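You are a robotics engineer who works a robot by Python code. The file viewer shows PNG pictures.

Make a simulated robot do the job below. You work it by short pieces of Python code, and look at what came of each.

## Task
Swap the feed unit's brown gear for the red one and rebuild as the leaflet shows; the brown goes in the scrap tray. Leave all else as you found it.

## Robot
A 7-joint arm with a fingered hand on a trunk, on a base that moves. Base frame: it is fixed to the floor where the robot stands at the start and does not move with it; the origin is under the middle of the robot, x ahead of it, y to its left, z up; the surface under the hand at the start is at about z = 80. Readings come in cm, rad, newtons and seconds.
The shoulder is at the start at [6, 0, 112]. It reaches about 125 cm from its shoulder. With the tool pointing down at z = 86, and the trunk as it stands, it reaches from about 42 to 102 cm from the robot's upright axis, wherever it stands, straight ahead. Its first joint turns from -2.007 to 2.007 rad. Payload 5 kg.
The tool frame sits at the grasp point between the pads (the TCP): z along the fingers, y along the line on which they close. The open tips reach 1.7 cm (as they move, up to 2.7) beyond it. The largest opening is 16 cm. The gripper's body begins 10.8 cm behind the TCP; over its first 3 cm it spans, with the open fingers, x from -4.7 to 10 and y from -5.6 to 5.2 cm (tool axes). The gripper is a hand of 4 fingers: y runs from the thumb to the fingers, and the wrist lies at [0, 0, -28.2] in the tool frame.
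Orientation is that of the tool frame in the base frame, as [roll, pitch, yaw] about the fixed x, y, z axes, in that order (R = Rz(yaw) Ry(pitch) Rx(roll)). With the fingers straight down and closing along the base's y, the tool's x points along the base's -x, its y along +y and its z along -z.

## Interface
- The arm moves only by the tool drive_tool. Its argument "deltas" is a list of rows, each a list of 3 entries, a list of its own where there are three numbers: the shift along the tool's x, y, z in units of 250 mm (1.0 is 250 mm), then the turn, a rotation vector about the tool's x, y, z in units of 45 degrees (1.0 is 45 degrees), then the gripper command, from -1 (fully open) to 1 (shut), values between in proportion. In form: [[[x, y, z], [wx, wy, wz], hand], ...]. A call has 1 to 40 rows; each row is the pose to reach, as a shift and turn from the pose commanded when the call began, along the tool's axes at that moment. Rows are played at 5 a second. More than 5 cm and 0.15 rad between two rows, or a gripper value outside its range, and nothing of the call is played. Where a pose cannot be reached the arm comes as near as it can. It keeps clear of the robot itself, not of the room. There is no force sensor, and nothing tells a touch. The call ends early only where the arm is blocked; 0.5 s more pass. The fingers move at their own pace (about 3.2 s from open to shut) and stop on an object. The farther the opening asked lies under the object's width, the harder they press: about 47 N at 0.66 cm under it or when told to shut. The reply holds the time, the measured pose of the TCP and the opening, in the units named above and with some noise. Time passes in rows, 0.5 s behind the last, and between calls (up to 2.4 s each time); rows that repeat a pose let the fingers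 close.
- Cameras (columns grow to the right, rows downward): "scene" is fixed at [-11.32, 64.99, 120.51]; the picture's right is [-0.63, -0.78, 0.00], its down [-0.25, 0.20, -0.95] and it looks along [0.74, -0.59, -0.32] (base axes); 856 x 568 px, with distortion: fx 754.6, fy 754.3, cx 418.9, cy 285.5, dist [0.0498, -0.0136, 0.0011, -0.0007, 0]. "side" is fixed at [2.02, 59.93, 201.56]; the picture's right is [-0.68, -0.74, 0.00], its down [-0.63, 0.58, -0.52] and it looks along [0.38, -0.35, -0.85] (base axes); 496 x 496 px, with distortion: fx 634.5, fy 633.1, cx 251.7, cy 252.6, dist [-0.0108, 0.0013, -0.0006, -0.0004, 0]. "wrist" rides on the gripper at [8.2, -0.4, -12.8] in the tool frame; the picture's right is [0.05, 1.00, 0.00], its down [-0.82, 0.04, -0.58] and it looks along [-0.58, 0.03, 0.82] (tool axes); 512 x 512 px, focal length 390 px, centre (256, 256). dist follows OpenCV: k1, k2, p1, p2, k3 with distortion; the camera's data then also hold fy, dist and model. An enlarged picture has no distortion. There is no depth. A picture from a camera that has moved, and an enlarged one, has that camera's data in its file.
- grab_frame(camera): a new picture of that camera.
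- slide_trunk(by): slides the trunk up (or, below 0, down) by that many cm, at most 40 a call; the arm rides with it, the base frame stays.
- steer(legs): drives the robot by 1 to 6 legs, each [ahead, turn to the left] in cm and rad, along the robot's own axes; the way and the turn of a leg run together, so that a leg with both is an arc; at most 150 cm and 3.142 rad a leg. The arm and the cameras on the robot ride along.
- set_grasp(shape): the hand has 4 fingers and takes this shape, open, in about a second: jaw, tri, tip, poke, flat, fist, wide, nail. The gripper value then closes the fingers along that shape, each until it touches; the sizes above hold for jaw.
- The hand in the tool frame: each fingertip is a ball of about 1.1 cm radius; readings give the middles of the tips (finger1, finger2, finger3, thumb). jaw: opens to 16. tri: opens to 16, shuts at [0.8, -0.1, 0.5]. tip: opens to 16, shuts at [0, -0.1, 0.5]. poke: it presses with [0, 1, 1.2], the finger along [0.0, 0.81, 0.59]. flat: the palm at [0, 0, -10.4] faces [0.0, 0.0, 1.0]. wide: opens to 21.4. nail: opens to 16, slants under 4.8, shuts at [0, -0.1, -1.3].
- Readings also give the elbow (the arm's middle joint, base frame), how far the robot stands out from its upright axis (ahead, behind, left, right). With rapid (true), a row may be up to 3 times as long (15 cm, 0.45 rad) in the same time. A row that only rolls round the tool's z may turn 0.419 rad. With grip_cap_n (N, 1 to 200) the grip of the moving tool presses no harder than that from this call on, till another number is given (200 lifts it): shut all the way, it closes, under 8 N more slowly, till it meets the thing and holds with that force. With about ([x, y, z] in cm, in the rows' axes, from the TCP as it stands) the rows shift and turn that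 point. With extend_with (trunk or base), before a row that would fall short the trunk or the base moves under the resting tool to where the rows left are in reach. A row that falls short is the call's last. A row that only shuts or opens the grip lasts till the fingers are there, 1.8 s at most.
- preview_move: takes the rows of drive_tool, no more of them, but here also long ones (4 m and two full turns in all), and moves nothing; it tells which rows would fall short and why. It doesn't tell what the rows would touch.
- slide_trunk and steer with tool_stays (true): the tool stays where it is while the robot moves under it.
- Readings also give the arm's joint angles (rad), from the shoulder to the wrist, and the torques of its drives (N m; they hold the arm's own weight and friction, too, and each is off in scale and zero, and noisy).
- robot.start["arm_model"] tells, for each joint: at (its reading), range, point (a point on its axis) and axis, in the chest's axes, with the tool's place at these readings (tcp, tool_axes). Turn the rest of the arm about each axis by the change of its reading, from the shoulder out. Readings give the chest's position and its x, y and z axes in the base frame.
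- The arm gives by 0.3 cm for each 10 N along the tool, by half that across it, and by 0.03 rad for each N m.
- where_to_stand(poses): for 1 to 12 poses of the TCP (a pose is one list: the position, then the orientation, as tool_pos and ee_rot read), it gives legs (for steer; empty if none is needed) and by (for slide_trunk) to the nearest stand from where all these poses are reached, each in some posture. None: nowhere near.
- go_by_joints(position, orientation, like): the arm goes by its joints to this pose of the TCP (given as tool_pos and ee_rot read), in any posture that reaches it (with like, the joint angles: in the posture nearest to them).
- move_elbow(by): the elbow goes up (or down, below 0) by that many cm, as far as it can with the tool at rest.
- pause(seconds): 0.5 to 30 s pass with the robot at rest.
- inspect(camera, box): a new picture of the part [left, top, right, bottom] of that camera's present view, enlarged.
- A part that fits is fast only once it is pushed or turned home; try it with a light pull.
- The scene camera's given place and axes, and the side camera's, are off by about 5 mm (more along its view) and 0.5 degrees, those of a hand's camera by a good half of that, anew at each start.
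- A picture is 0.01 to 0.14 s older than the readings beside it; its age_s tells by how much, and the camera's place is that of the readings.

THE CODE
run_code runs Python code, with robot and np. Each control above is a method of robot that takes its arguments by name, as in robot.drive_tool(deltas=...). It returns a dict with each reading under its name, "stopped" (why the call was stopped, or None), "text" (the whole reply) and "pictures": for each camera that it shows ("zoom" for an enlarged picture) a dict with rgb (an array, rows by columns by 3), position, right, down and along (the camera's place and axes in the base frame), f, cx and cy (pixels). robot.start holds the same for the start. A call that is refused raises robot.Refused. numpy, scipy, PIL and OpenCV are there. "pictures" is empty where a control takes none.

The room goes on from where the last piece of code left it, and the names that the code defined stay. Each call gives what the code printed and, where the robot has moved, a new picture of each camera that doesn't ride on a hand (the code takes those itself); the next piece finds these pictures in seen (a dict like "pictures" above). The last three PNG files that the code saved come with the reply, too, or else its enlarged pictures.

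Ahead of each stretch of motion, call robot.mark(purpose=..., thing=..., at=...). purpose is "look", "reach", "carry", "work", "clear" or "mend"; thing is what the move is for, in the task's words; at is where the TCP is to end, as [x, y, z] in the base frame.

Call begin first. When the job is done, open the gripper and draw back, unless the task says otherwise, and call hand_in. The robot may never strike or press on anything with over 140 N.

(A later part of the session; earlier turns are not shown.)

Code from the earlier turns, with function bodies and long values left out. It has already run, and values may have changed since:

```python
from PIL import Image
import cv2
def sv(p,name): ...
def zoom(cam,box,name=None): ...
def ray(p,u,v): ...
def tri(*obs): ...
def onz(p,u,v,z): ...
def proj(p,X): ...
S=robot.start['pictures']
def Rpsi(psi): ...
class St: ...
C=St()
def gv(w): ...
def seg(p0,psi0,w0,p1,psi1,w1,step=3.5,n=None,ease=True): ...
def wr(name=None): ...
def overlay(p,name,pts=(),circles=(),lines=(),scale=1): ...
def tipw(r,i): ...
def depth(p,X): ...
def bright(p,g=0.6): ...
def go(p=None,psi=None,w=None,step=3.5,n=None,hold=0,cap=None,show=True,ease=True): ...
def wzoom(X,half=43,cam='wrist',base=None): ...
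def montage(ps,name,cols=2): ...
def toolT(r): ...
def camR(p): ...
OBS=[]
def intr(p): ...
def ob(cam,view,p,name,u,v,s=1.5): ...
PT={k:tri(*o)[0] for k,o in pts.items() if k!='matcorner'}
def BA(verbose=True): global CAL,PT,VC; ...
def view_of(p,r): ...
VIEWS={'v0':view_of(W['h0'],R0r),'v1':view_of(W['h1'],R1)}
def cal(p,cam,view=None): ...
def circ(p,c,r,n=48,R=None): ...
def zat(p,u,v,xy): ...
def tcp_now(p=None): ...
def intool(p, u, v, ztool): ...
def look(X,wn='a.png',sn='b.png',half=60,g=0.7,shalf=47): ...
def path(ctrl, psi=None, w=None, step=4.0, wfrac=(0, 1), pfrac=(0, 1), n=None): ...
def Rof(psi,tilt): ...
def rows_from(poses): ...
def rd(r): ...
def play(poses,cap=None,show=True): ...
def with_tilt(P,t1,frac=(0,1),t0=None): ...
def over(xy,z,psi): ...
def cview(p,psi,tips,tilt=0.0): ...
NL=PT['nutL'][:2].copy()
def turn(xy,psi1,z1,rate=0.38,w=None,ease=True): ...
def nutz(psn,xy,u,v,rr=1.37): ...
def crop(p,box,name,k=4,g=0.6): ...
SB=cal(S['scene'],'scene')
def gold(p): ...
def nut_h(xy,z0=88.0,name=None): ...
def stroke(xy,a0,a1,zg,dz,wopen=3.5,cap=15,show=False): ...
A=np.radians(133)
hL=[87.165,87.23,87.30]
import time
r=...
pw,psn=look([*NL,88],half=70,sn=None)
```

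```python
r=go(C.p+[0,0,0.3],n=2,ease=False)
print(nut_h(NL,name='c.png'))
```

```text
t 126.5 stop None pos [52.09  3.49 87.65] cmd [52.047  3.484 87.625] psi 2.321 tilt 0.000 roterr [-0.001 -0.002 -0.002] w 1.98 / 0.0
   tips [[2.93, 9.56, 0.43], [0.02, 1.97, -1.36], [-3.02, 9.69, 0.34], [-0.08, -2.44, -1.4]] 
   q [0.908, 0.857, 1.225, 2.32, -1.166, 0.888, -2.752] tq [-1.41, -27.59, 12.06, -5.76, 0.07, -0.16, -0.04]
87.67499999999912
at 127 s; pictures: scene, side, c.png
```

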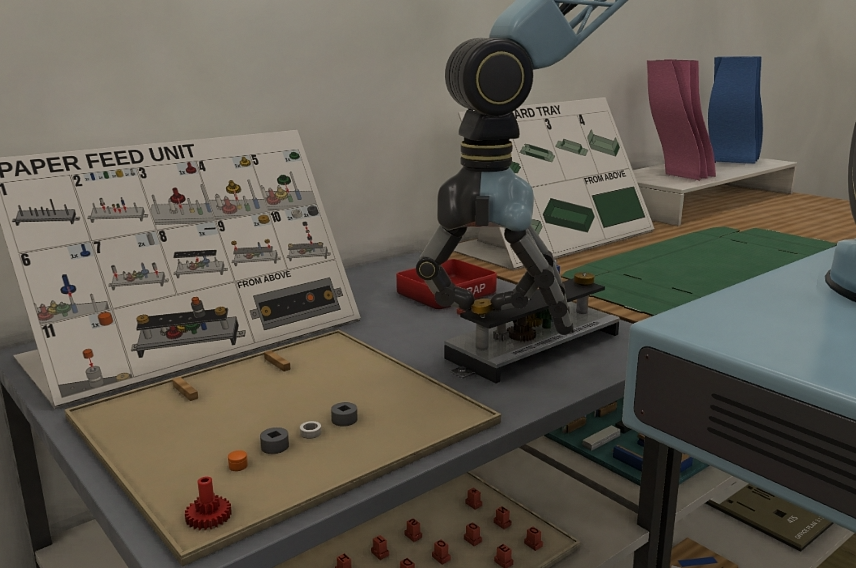

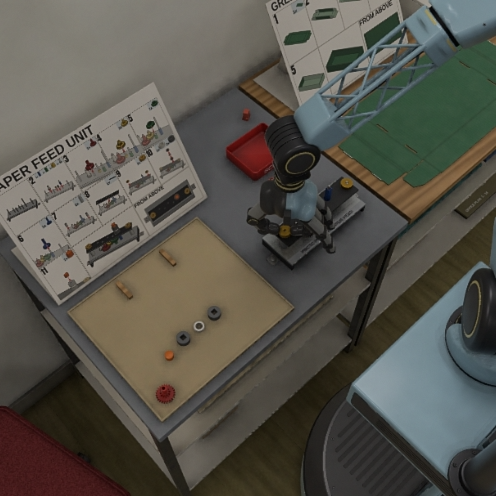

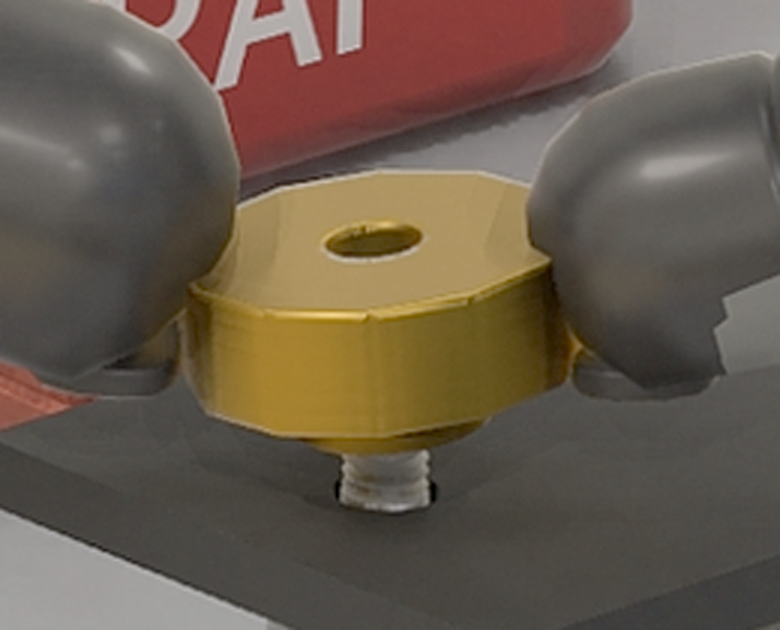

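```python
robot.mark(purpose='mend',thing='left brass nut',at=[*map(float,NL),87.0])
P=[(over(NL,87.4,A),A,0.0),(over(NL,87.4,A),A,3.4),(over(NL,87.2,A),A,3.4),(over(NL,87.0,A),A,3.4)]
r=play(P)
print(nut_h(NL,name='c.png'))
pw,psn=look([*NL,88],half=70,sn=None)
```

```text
t 128.8 stop None pos [52.03  3.63 86.96] cmd [52.047  3.484 87.   ] psi 2.321 tilt 0.000 roterr [-0.003 -0.    -0.002] w 3.47 / 3.4
   tips [[2.95, 12.35, -1.32], [-0.04, 2.8, -1.15], [-2.98, 12.47, -1.49], [0.03, -3.0, -1.39]] 
   q [0.897, 0.862, 1.211, 2.321, -1.178, 0.881, -2.744] tq [-1.02, -28.68, 11.86, -5.64, -0.03, -0.17, 0.12]
87.54999999999923
tcp(cam) [52.044  3.74  86.895] diff [-0.003  0.256 -0.105]
at 129 s; pictures: scene, side, c.png, a.png
```

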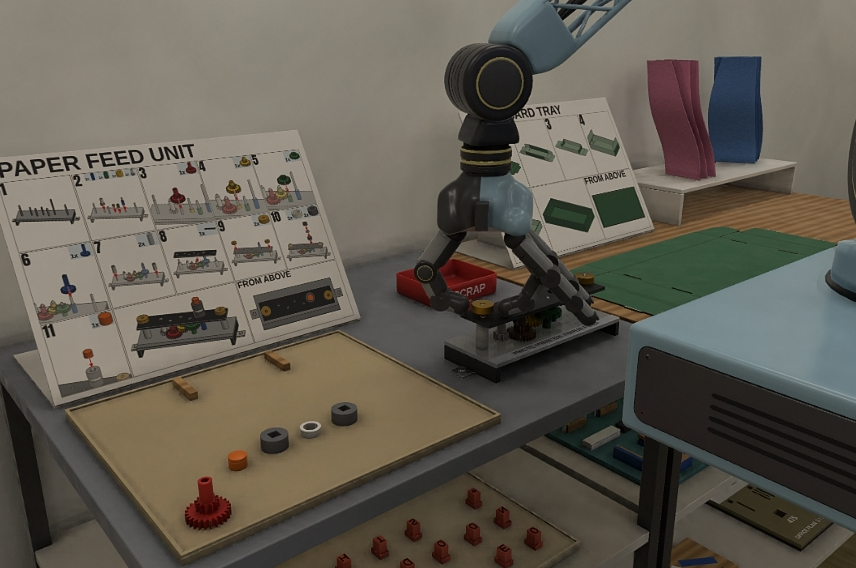

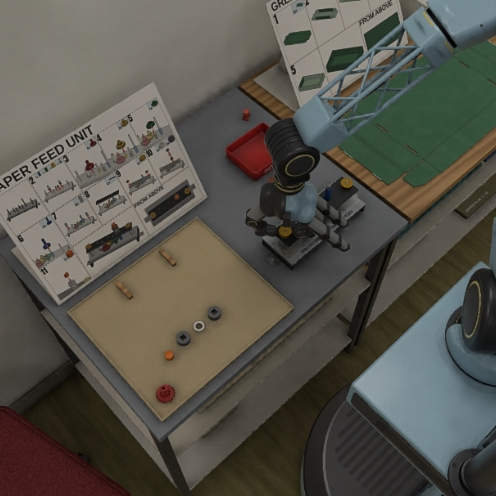

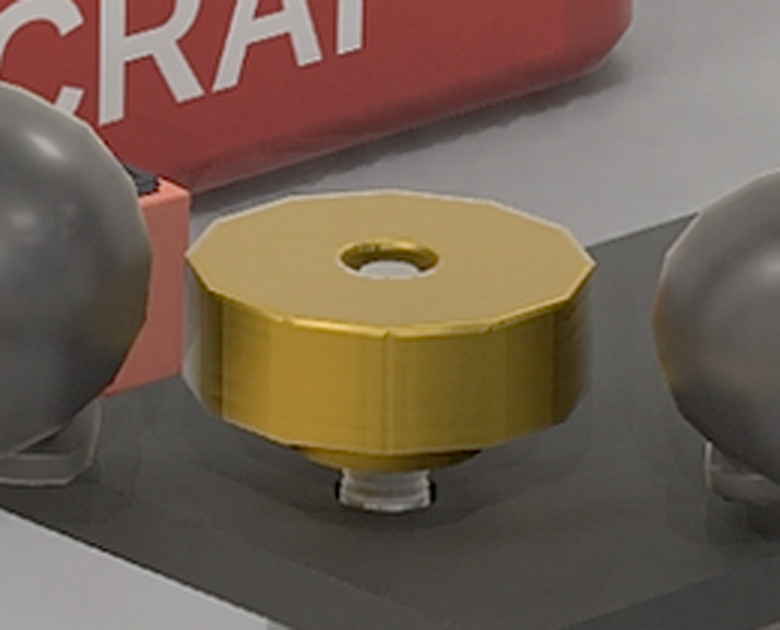

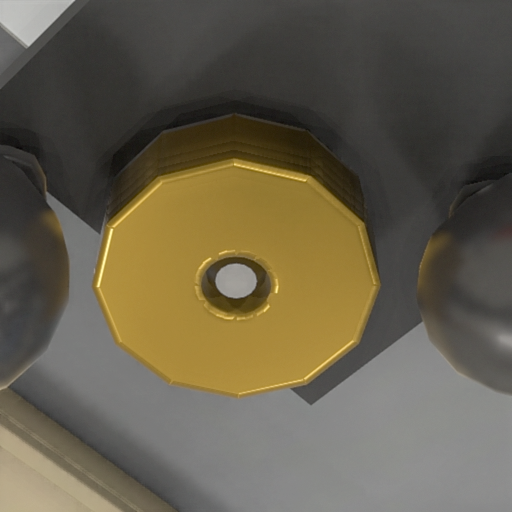

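```python
VIEWS['v9']=cview(C.p,C.psi,r['fingertips']); ob('wrist','v9',pw,'nutL',236,281,1.0); ob('wrist','v9',pw,'plateFL',311,404,1.5)
p1=over(NL,86.92,A)+Rpsi(A)@np.array([0.07,-0.04,0])
r=play([(p1,A,3.4),(p1,A,0.0)],cap=8,show=False)
r=go(p1+[0,0,0.6],n=4,ease=False)
print(nut_h(NL,name='c.png'))
pw,psn=look([*NL,88.5],half=70,sn=None)
```

```text
t 131.4 stop None pos [52.16  3.59 87.55] cmd [52.124  3.46  87.52 ] psi 2.321 tilt 0.000 roterr [-0.003 -0.    -0.002] w 2.13 / 0.0
   tips [[3.04, 9.67, 0.41], [-0.01, 1.94, -1.26], [-2.97, 9.7, 0.43], [0.04, -2.38, -1.42]] 
   q [0.904, 0.857, 1.222, 2.318, -1.166, 0.888, -2.754] tq [-2.16, -28.14, 11.67, -5.31, 0.05, -0.12, 0.01]
88.17999999999866
tcp(cam) [52.121  3.521 87.483] diff [-0.003  0.061 -0.037]
at 131 s; pictures: scene, side, c.png, a.png
```

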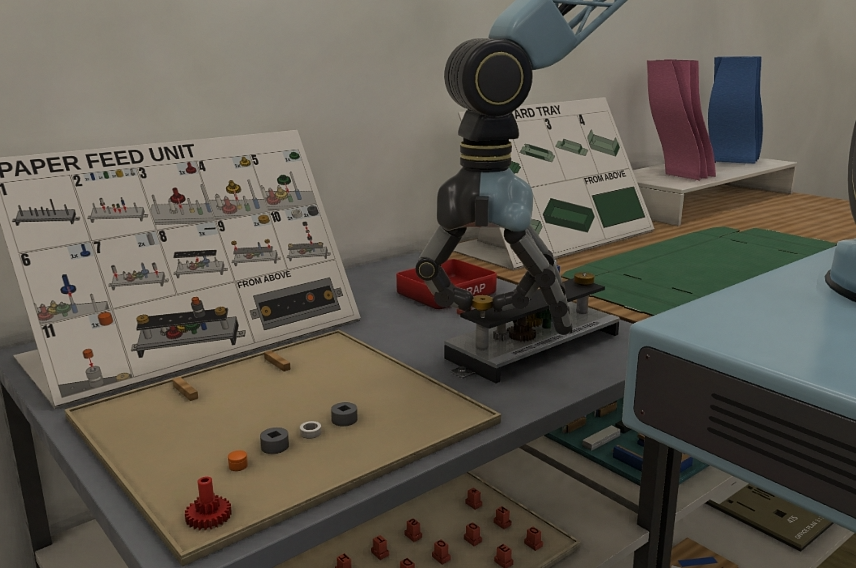

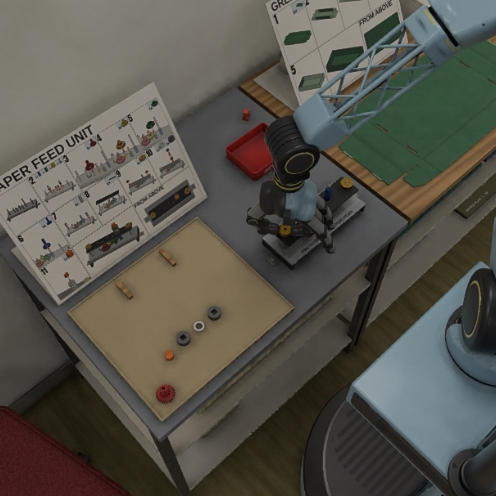

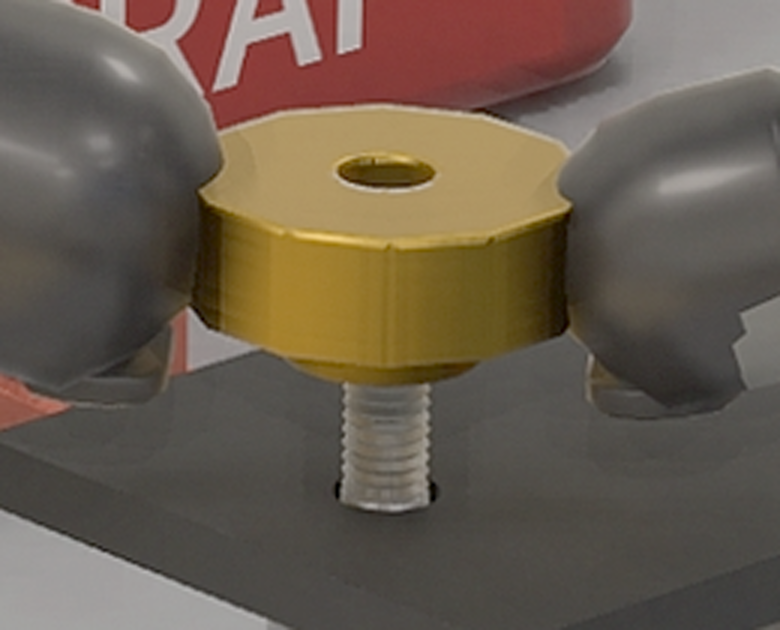

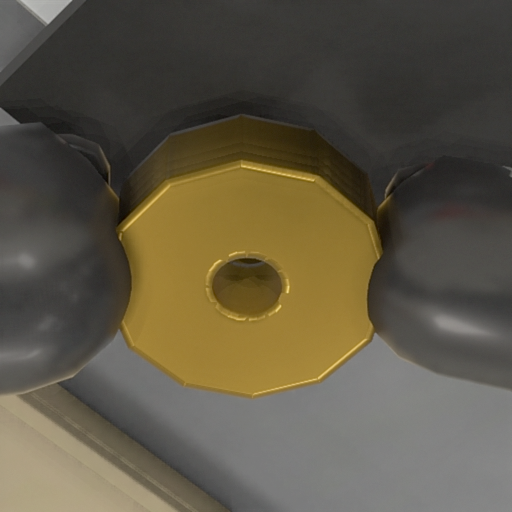

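```python
BA(verbose=False); print(CAL['mount'][0],PT['nutL'],PT['nutR'],PT['blue'],PT['plateFL'])
SB=cal(S['scene'],'scene'); TB=cal(S['side'],'side')
p=cal(zoom('side',[225,275,335,385],'a.png'),'side')
for uv in [(165,437),(290,325),(405,222)]: print(onz(TB,*uv,80.45))
print(tri((SB,499,413),(TB,293,306)))
```

```text
[  7.894  -0.132 -12.883] [52.124  3.54  88.328] [ 52.194 -15.969  88.331] [ 52.861 -10.376  91.251] [54.12   5.444 86.778]
[37.311 49.369 80.45 ]
[37.928 15.425 80.45 ]
[ 38.573 -22.534  80.45 ]
(array([40.461, 12.05 , 81.058]), [0.028, 0.028])
at 131 s; pictures: a.png
```

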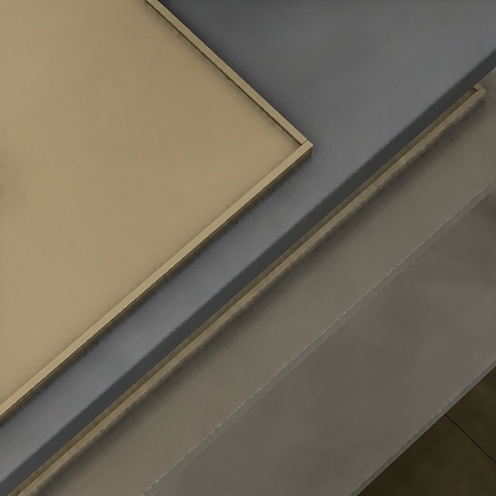

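```python
o=OBS[-1]; OBS[-1]=(*o[:3],'plateNL',*o[4:])
BA()
SB=cal(S['scene'],'scene'); TB=cal(S['side'],'side'); p=cal(p,'side')
for uv in [(300,218),(100,405),(480,57),(312,146)]: print(onz(p,*uv,80.45))
```

```text
cost 14.776120993178397 scene [-0.081 -0.132  0.406  0.007 -0.005 -0.001] side [ 0.005 -0.052  0.088 -0.001  0.001 -0.001] mount [-0.364  0.243 -0.04   0.007 -0.002  0.002]
v0 [ 0.002 -0.043 -0.014 -0.001 -0.    -0.   ]
v1 [ 0.013  0.024  0.074  0.001 -0.     0.   ]
v2 [ 0.041  0.041 -0.028 -0.     0.     0.   ]
v3 [ 0.014  0.025 -0.02  -0.     0.     0.   ]
v4 [-0.025 -0.034  0.03   0.    -0.    -0.   ]
v5 [-0.02  -0.016 -0.004  0.     0.001  0.   ]
v6 [-0.004  0.015 -0.005  0.     0.    -0.   ]
v7 [ 0.016 -0.024 -0.016  0.     0.    -0.   ]
v8 [-0.029 -0.026  0.     0.    -0.    -0.   ]
v9 [-0.005  0.041  0.004 -0.    -0.    -0.   ]
baseFL [56.871  5.715 82.512]
baseFR [ 56.933 -18.146  82.51 ]
baseNL [47.351  5.624 82.51 ]
baseNR [ 47.501 -18.308  82.508]
blue [ 52.855 -10.368  91.261]
brown [51.538 -2.935 86.861]
cap [ 52.82  -10.292  91.691]
green [51.546 -7.847 86.867]
nutL [52.14   3.52  88.339]
nutR [ 52.21  -15.957  88.34 ]
plateFL [54.728  4.936 86.716]
plateFR [ 54.807 -17.331  86.719]
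plateNL [49.547  4.898 86.719]
plateNR [ 49.616 -17.386  86.722]
red [43.736 44.047 84.48 ]
white [52.804 -0.454 86.863]
yellow [52.772 -5.391 86.862]
[38.005 14.92  80.45 ]
[37.531 28.025 80.45 ]
[38.188  2.538 80.45 ]
[40.286 11.869 80.45 ]
at 131 s; pictures: none, as the robot has not moved
```

```python
robot.mark(purpose='carry',thing='left brass nut',at=[45,17,80.8])
P=seg(C.p,C.psi,C.w,C.p+[0,0,1.3],C.psi,C.w,n=3,ease=False)
keep=(C.p.copy(),C.psi); C.p=P[-1][0]
P+=path([C.p+[0,0,1.5],[47,14,90],[45,17,86],[45,17,83],[45,17,80.78]],psi=np.pi/2,step=3.0,pfrac=(0.1,0.8))
C.p,C.psi=keep
t=robot.preview_move(deltas=rows_from(P))['text']; print(t)
if 'every row' in t:
    r=play(P)
    pw,psn=look([45,17,81.5],half=80,shalf=60)
```

```text
every row is in reach
fingertips at the last pose, as now bent (base frame): [[35.4, 14.1, 80.4], [43.0, 17.1, 82.0], [35.3, 20.1, 80.4], [47.4, 17.1, 82.2]]
t 134.8 stop None pos [45.02 17.22 80.7 ] cmd [45.   17.   80.78] psi 1.571 tilt 0.000 roterr [0.001 0.003 0.006] w 2.12 / 0.0
   tips [[3.02, 9.34, 0.59], [-0.01, 1.94, -1.26], [-2.94, 9.55, 0.39], [0.04, -2.38, -1.42]] 
   q [0.387, 0.78, 0.922, 2.405, -1.286, 0.621, -1.557] tq [-2.49, -29.08, 8.61, -3.68, -0.16, -0.34, 0.06]
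tcp(cam) [45.141 17.111 80.719] diff [ 0.141  0.111 -0.061]
at 135 s; pictures: scene, side, a.png, b.png
```

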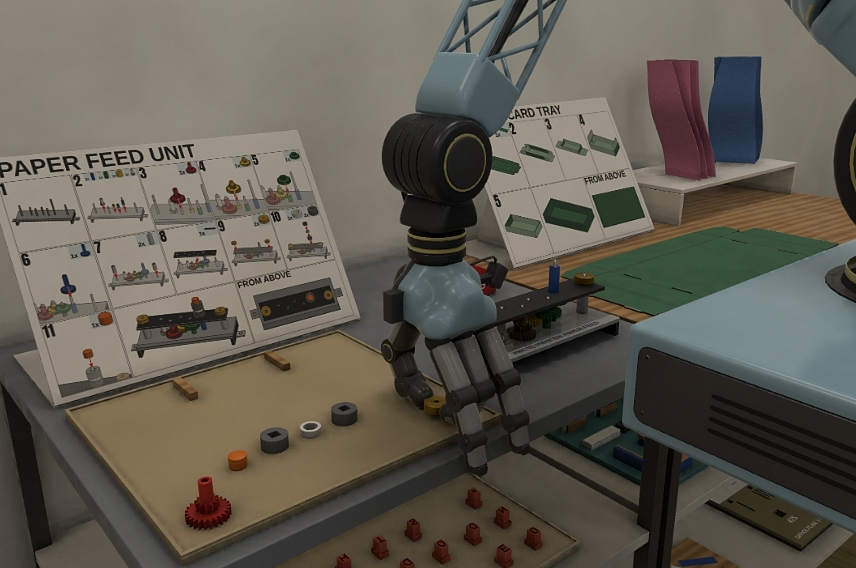

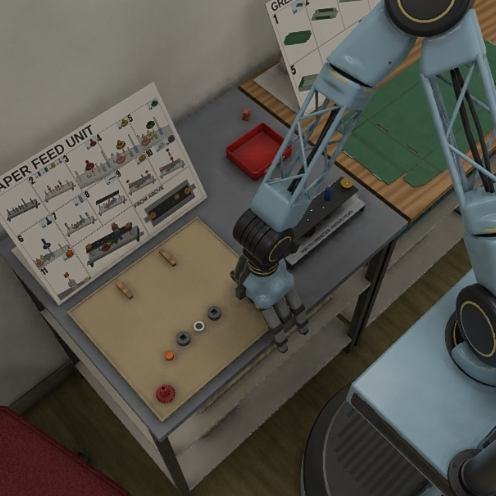

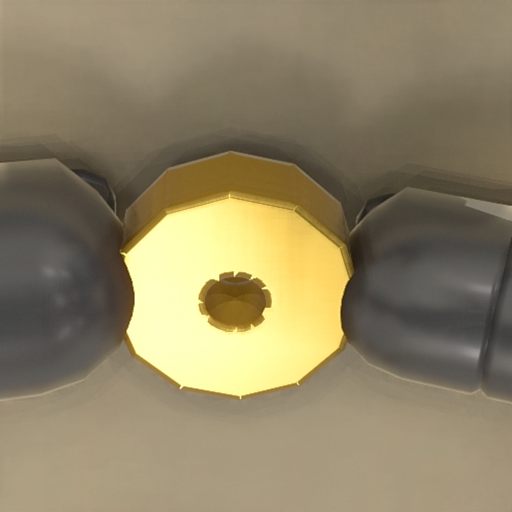

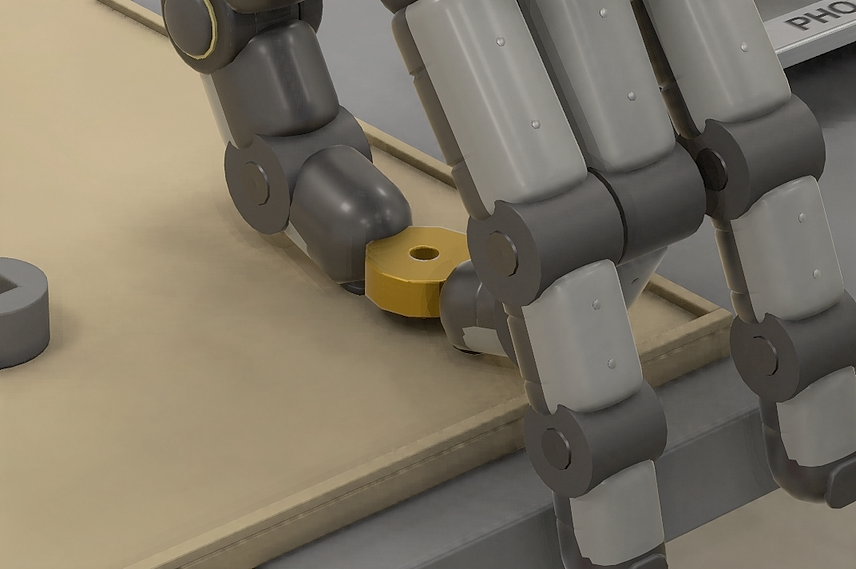

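```python
def path2(ctrl,psi,w=None,step=4.0,pfrac=(0,1),wfrac=(0,1),rate=0.40):
    P0=path(ctrl,C.psi,w,step=step)
    n=int(max(len(P0),np.ceil(1.5*abs(psi-C.psi)/rate/(pfrac[1]-pfrac[0]))))
    return path(ctrl,psi,w,step=step,wfrac=wfrac,pfrac=pfrac,n=n)
robot.mark(purpose='clear',thing='left brass nut',at=[45,17,85])
r=go(w=3.4,n=1,show=False)
NR=PT['nutR'][:2].copy(); B0=np.radians(-155); B1=np.radians(-47)
robot.mark(purpose='reach',thing='right brass nut',at=[*map(float,NR),86.9])
P=path2([[45,17,88],[46,14,94],[52.2,-10,95.5],over(NR,94,B0),over(NR,89.3,B0)],B0,w=3.7,pfrac=(0.2,0.8))
print(len(P)); r=play(P)
pw,psn=look([*NR,88],half=70)
zoom('scene',[290,360,470,480],'c.png')
```

```text
27
Traceback (most recent call last):
  File "code49", line 11, in <module>
    print(len(P)); r=play(P)
                     ~~~~^^^
  File "code24", line 23, in play
    r=robot.drive_tool(deltas=rows_from(ch),**kw)
Refused: row 8 steps farther than a row can; nothing moved
at 137 s; pictures: scene, side
```

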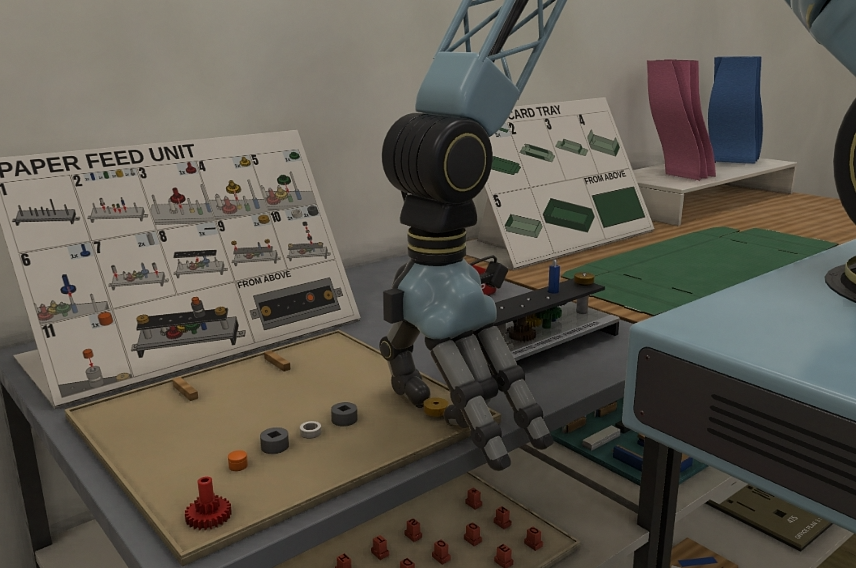

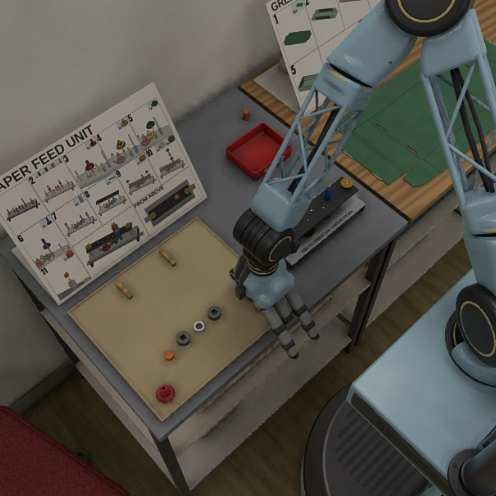

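```python
def trap(t,a=0.15):
    t=float(np.clip(t,0,1)); return (t*t/(2*a) if t<a else (t-a/2 if t<=1-a else 1-a-(1-t)**2/(2*a)))/(1-a)
def path2(ctrl,psi,w=None,step=4.0,pre=3,post=2,wfrac=(0,1),a=0.12):
    nrot=int(np.ceil(abs(psi-C.psi)/0.148/(1-a)))
    n=max(len(path(ctrl,C.psi,w,step=step)),nrot+pre+post)
    P=path(ctrl,C.psi,w,wfrac=wfrac,n=n)
    return [(q[0],C.psi+(psi-C.psi)*trap((i+1-pre)/(n-pre-post),a),q[2]) for i,q in enumerate(P)]
P=path2([[45,17,88],[46,14,94],[52.2,-10,95.5],over(NR,94,B0),over(NR,89.3,B0)],B0,w=3.7,pre=4,post=3)
print(len(P))
for q in P[::3]: print(q[0],round(np.degrees(q[1])))
```

```text
40
[45.    17.    80.868] 90
[45.    17.    82.117] 90
[45.008 16.975 84.656] 80
[45.154 16.539 88.204] 56
[45.765 14.616 92.01 ] 31
[46.971 10.168 93.739] 5
[48.293  5.117 94.5  ] -20
[49.627 -0.06  94.872] -45
[50.849 -5.108 95.087] -70
[51.826 -9.801 95.092] -96
[ 52.216 -13.861  94.489] -121
[ 52.225 -15.936  92.196] -145
[ 52.225 -16.038  90.066] -155
[ 52.225 -16.038  89.3  ] -155
at 137 s; pictures: none, as the robot has not moved
```

```python
r=play(P)
pw,psn=look([*NR,88],half=70)
sv(wr(),'c.png')
```

```text
t 144.9 stop None pos [ 52.32 -16.05  89.3 ] cmd [ 52.225 -16.038  89.3  ] psi -2.705 tilt 0.000 roterr [-0.    -0.001  0.004] w 3.49 / 3.7
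   tips [[3.02, 12.3, -1.31], [0.03, 2.74, -1.09], [-3.07, 12.53, -1.46], [0.04, -3.07, -1.35]] 
   q [0.545, 0.414, 0.243, 2.253, -0.201, 0.492, 0.986] tq [-1.94, -28.0, 1.72, -8.84, -0.21, -0.28, -0.01]
tcp(cam) [ 52.072 -15.777  89.271] diff [-0.154  0.261 -0.029]
at 145 s; pictures: scene, side, a.png, b.png, c.png
```

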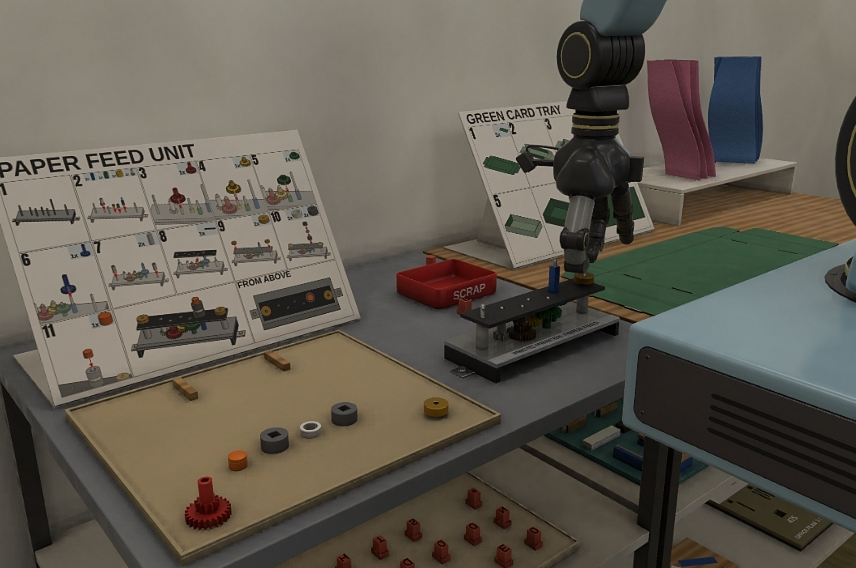

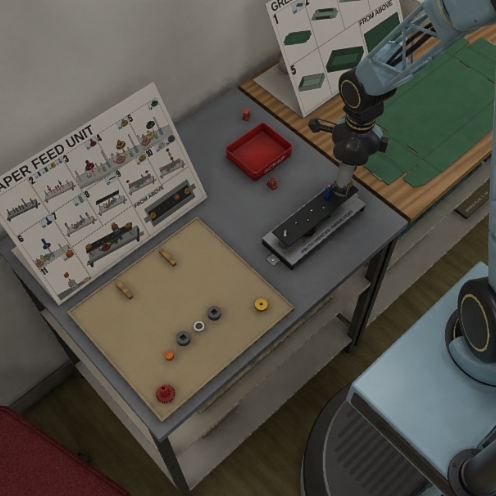

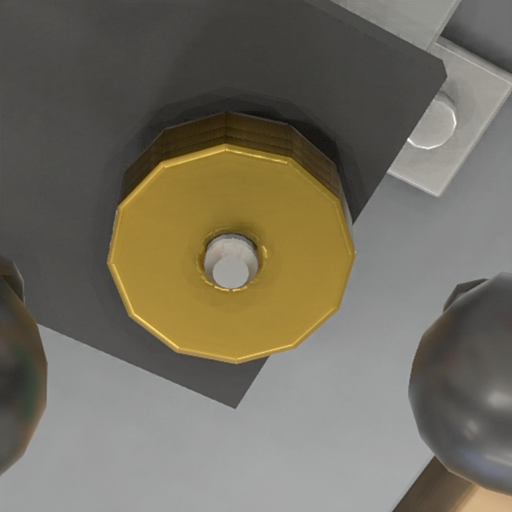

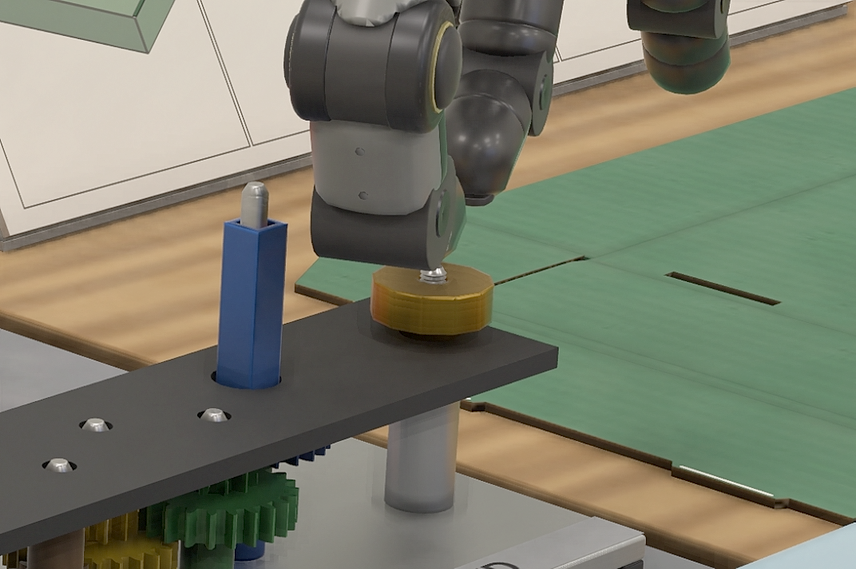

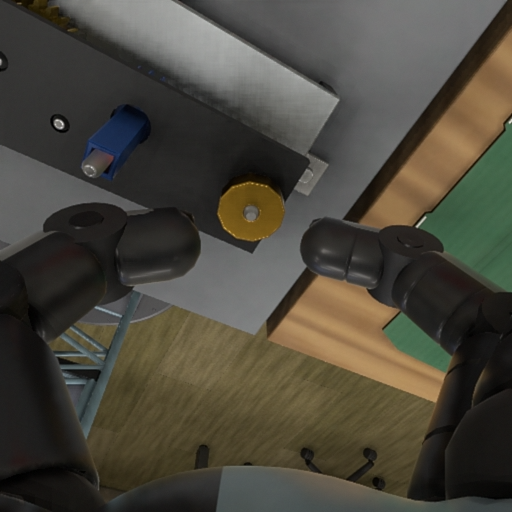

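```python
print(intool(pw,230,273,0.96))
VIEWS['v10']=cview(C.p,C.psi,r['fingertips']); ob('wrist','v10',pw,'nutR',230,273,1.0); ob('wrist','v10',pw,'plateNR',236,408,1.5); ob('wrist','v10',pw,'plateFR',446,77,2)
r=go(over(NR,86.9,B0),step=1.0,show=False)
robot.mark(purpose='work',thing='right brass nut',at=[*map(float,NR),86.95])
r=go(w=0,n=1,cap=30,show=False)
r=play(turn(NR,B1,86.93,rate=0.25))
hR=[nut_h(NR,name='c.png')]; print(hR)
pw,psn=look([*NR,88],half=70)
```

```text
[ 0.002 -0.057  0.96 ]
t 149.8 stop None pos [ 52.44 -15.86  87.01] cmd [ 52.282 -15.917  86.93 ] psi -0.820 tilt 0.000 roterr [-0.002  0.005  0.006] w 1.84 / 0.0
   tips [[3.01, 9.52, 0.37], [-0.02, 1.8, -1.21], [-3.04, 9.64, 0.42], [0.01, -2.27, -1.51]] 
   q [0.922, 0.559, 0.698, 2.253, -0.703, 0.56, -0.435] tq [-1.95, -27.27, 4.95, -4.48, 0.29, 0.03, 0.01]
[87.64999999999914]
tcp(cam) [ 52.4   -15.969  87.011] diff [ 0.118 -0.052  0.081]
at 150 s; pictures: scene, side, c.png, a.png, b.png
```

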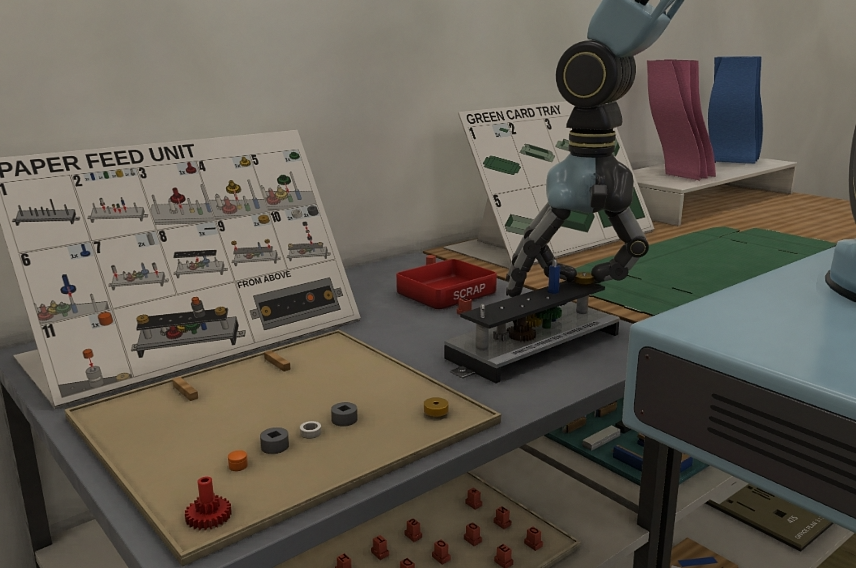

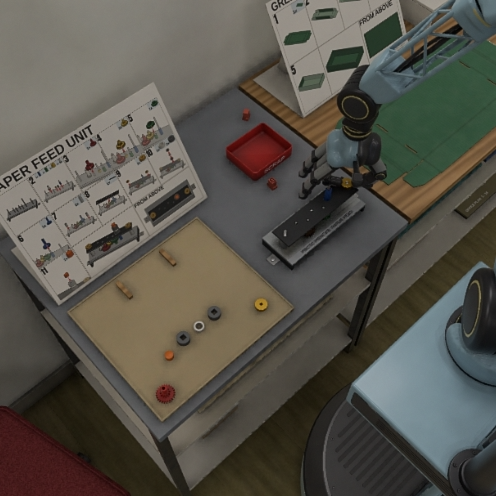

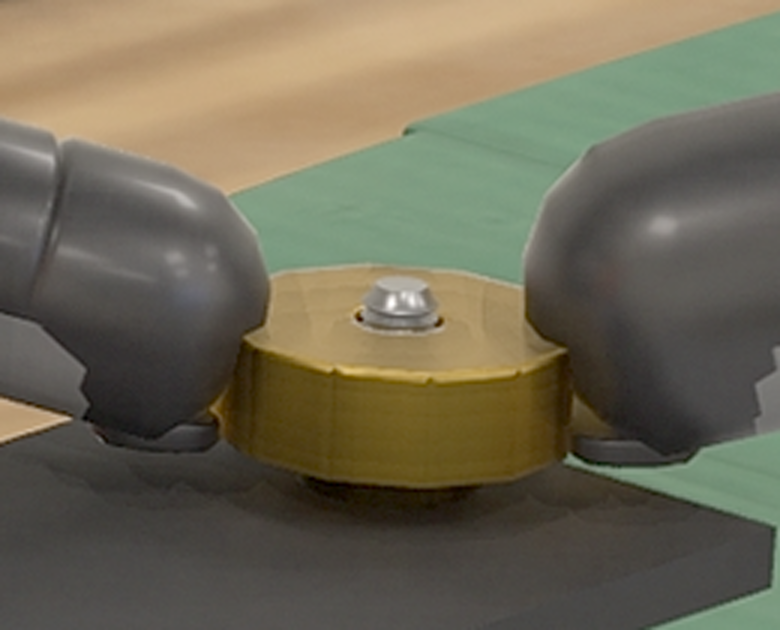

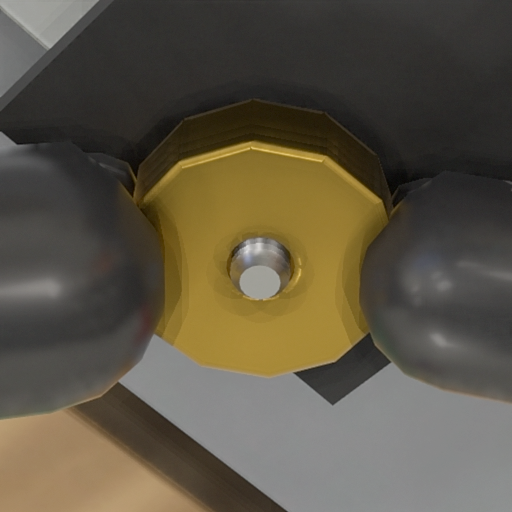

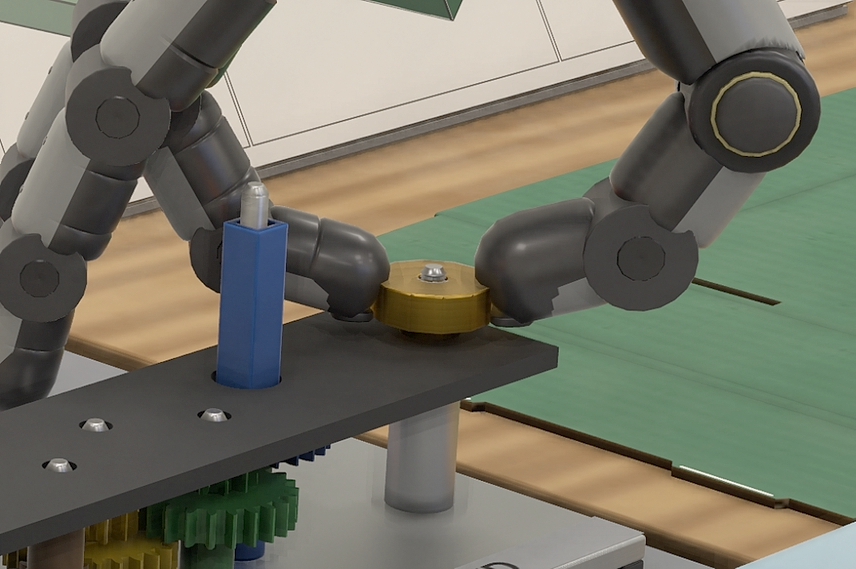

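```python
from scipy.ndimage import map_coordinates
def nut_h(xy,name=None,dbg=False):
    p=cal(wzoom([*xy,88.3],47,'scene',SB),'scene')
    im=np.asarray(p['rgb']).astype(float); ex=im[...,1]-im[...,2]   # yellowness
    u,v=proj(p,[*xy,88]); o,d=ray(p,u,v); hh=d[:2]/np.linalg.norm(d[:2]); side=np.array([-hh[1],hh[0]])
    zs=np.arange(86.6,90,0.005); res=[]
    for s in np.linspace(-0.45,0.45,9):
        q=np.array(xy)+side*s-hh*np.sqrt(1.37**2-s*s)
        uv=np.array([proj(p,[*q,z]) for z in zs]); val=map_coordinates(ex,[uv[:,1],uv[:,0]],order=1)
        dv=np.r_[np.zeros(6),val[12:]-val[:-12],np.zeros(6)]
        # last strong rise below the knurl's side: need 0.7 cm of yellow above
        ok=np.array([val[i+10:i+130].min()>18 if i+130<len(val) else False for i in range(len(val))])
        i0=np.where(ok)[0]
        if len(i0):
            lo=max(i0[0]-5,0); hi=min(i0[0]+50,len(dv)); res.append(zs[lo+np.argmax(dv[lo:hi])])
    if name: crop(p,(300,190,560,400),name,k=3)
    if dbg: print(np.round(res,3))
    return round(float(np.median(res)),3) if res else None
hR=[nut_h(NR,dbg=True)]
for i in range(9):
    r=stroke(NR,B0,B1,86.88,0.03,cap=12)
    hR.append(nut_h(NR,name='c.png')); print(hR[-1],r['grip_width'],r['time_s'],r['joint torques'])
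    if hR[-1] is None or hR[-1]>87.5 or abs(r['grip_width']-2.1)>0.5: break
pw,psn=look([*NR,88],half=70,sn=None)
```

```text
[87.185 87.19  87.19  87.19  87.205 87.195 87.195 87.19  87.185]
87.215 2.04 155.2 [-2.31, -27.82, 4.81, -5.4, 0.06, 0.43, 0.04]
87.245 2.19 160.7 [-2.38, -27.1, 5.96, -6.05, 0.11, 0.27, -0.05]
87.28 2.06 166.2 [-0.9, -26.07, 6.58, -5.54, 0.27, 0.32, -0.11]
87.31 2.13 171.6 [-2.51, -27.33, 6.19, -6.3, 0.21, 0.21, -0.09]
87.335 2.25 177.0 [-3.02, -27.95, 6.18, -5.06, 0.28, 0.25, 0.07]
87.365 2.01 182.2 [-1.5, -28.61, 6.39, -5.78, 0.27, 0.16, -0.05]
87.39 2.06 187.6 [-2.24, -28.83, 5.47, -5.67, -0.05, 0.21, 0.06]
87.42 2.15 192.8 [-1.12, -29.4, 5.15, -7.12, -0.15, -0.02, -0.01]
87.445 2.12 197.8 [-2.14, -28.77, 5.16, -7.81, -0.1, -0.1, -0.05]
tcp(cam) [ 52.315 -15.83   86.818] diff [ 0.033  0.088 -0.092]
at 198 s; pictures: scene, side, c.png, a.png
```

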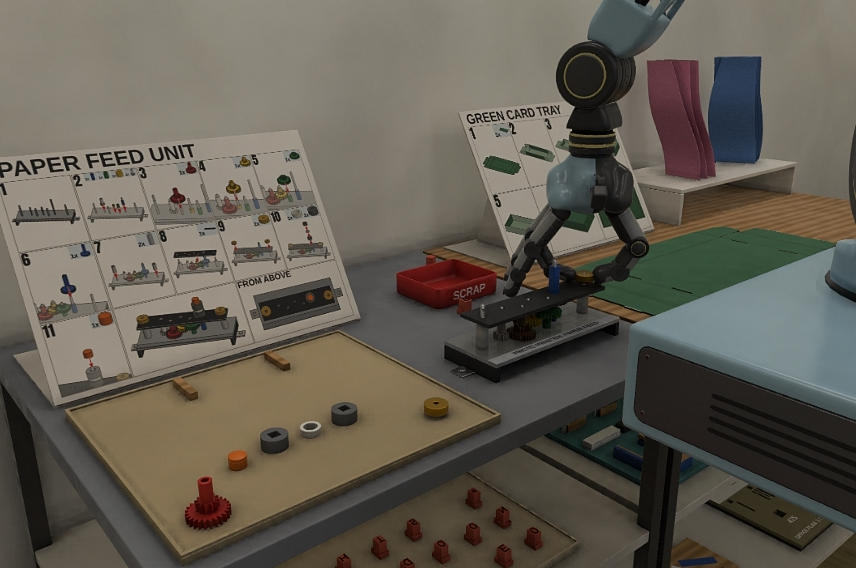

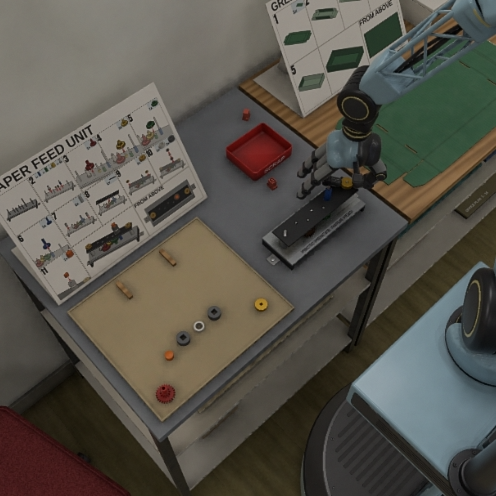

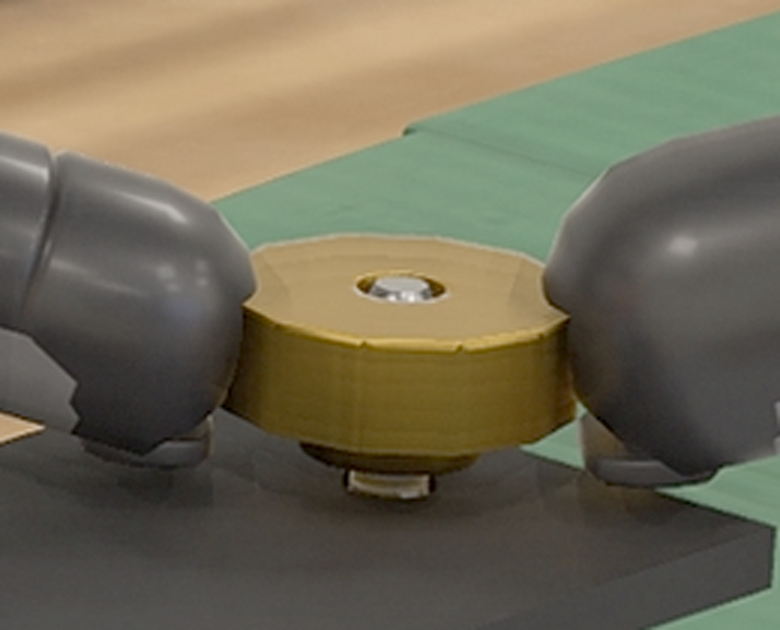

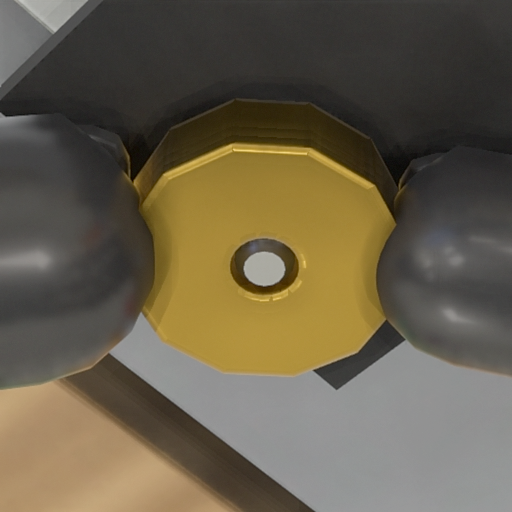

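```python
for i in range(4):
    r=stroke(NR,B0,B1,86.92,0.03 if i<3 else 0.06,cap=10)
    hR.append(nut_h(NR,name='c.png')); print(hR[-1],r['grip_width'],r['time_s'],r['joint torques'])
    if hR[-1] is None or hR[-1]>87.555 or abs(r['grip_width']-2.1)>0.5: break
r=go(C.p+[0,0,0.3],n=2,ease=False)
print(nut_h(NR,name='c.png'))
pw,psn=look([*NR,88.3],half=70,sn=None)
```

```text
87.47 2.18 202.8 [-2.05, -27.13, 5.65, -5.69, 0.26, 0.16, 0.05]
87.495 2.13 208.3 [-1.78, -27.78, 6.05, -6.92, -0.02, -0.54, 0.13]
87.52 2.2 213.4 [-1.68, -27.25, 6.56, -6.18, 0.26, 0.23, 0.05]
87.545 2.2 218.8 [-2.53, -27.17, 5.61, -5.61, 0.23, 0.37, -0.13]
t 219.5 stop None pos [ 52.45 -15.79  87.21] cmd [ 52.282 -15.917  87.28 ] psi -0.820 tilt 0.000 roterr [ 0.002 -0.005 -0.001] w 2.0 / 0.0
   tips [[2.99, 9.46, 0.42], [0.0, 1.96, -1.22], [-2.94, 9.44, 0.48], [-0.01, -2.43, -1.42]] 
   q [0.939, 0.555, 0.716, 2.26, -0.71, 0.557, -0.424] tq [-2.59, -28.86, 6.94, -7.13, 0.26, 0.27, -0.08]
87.545
tcp(cam) [ 52.185 -15.685  87.104] diff [-0.097  0.232 -0.176]
at 220 s; pictures: scene, side, c.png, a.png
```

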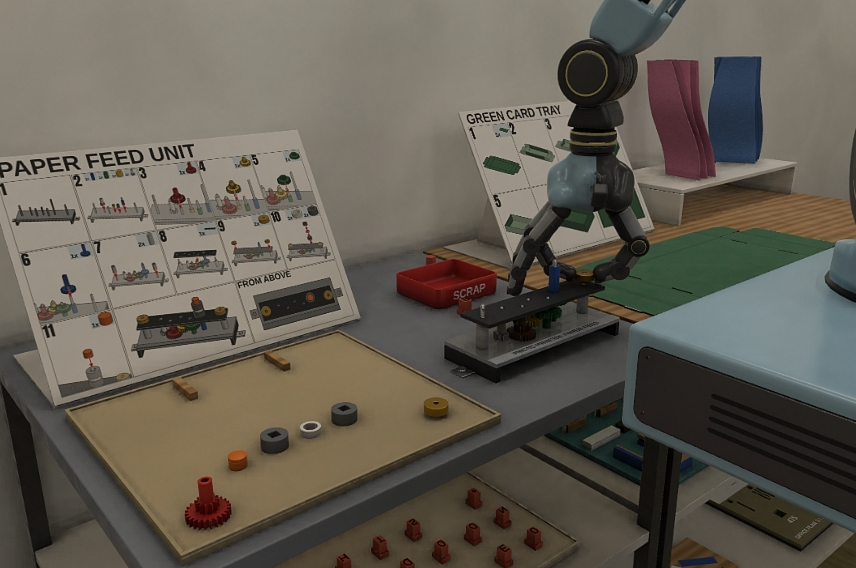

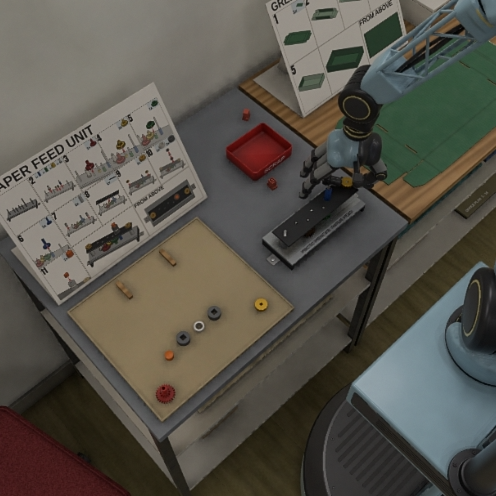

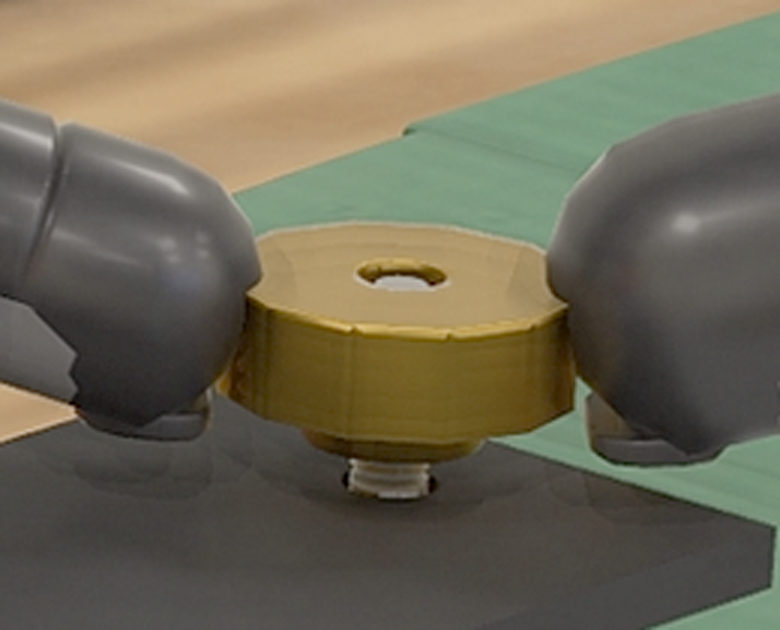

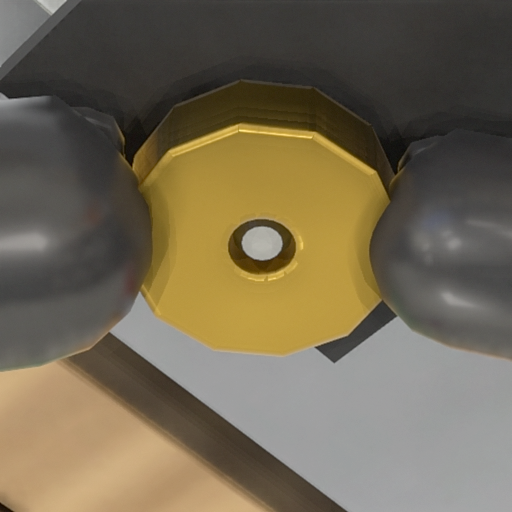

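```python
r=stroke(NR,B0,B1,86.92,0.18,cap=10)
hR.append(nut_h(NR,name='c.png')); print(hR[-1],r['grip_width'])
pw,psn=look([*NR,88.3],half=70,sn=None)
```

```text
87.635 2.04
tcp(cam) [ 52.328 -15.893  86.961] diff [ 0.046  0.024 -0.139]
at 225 s; pictures: scene, side, c.png, a.png
```

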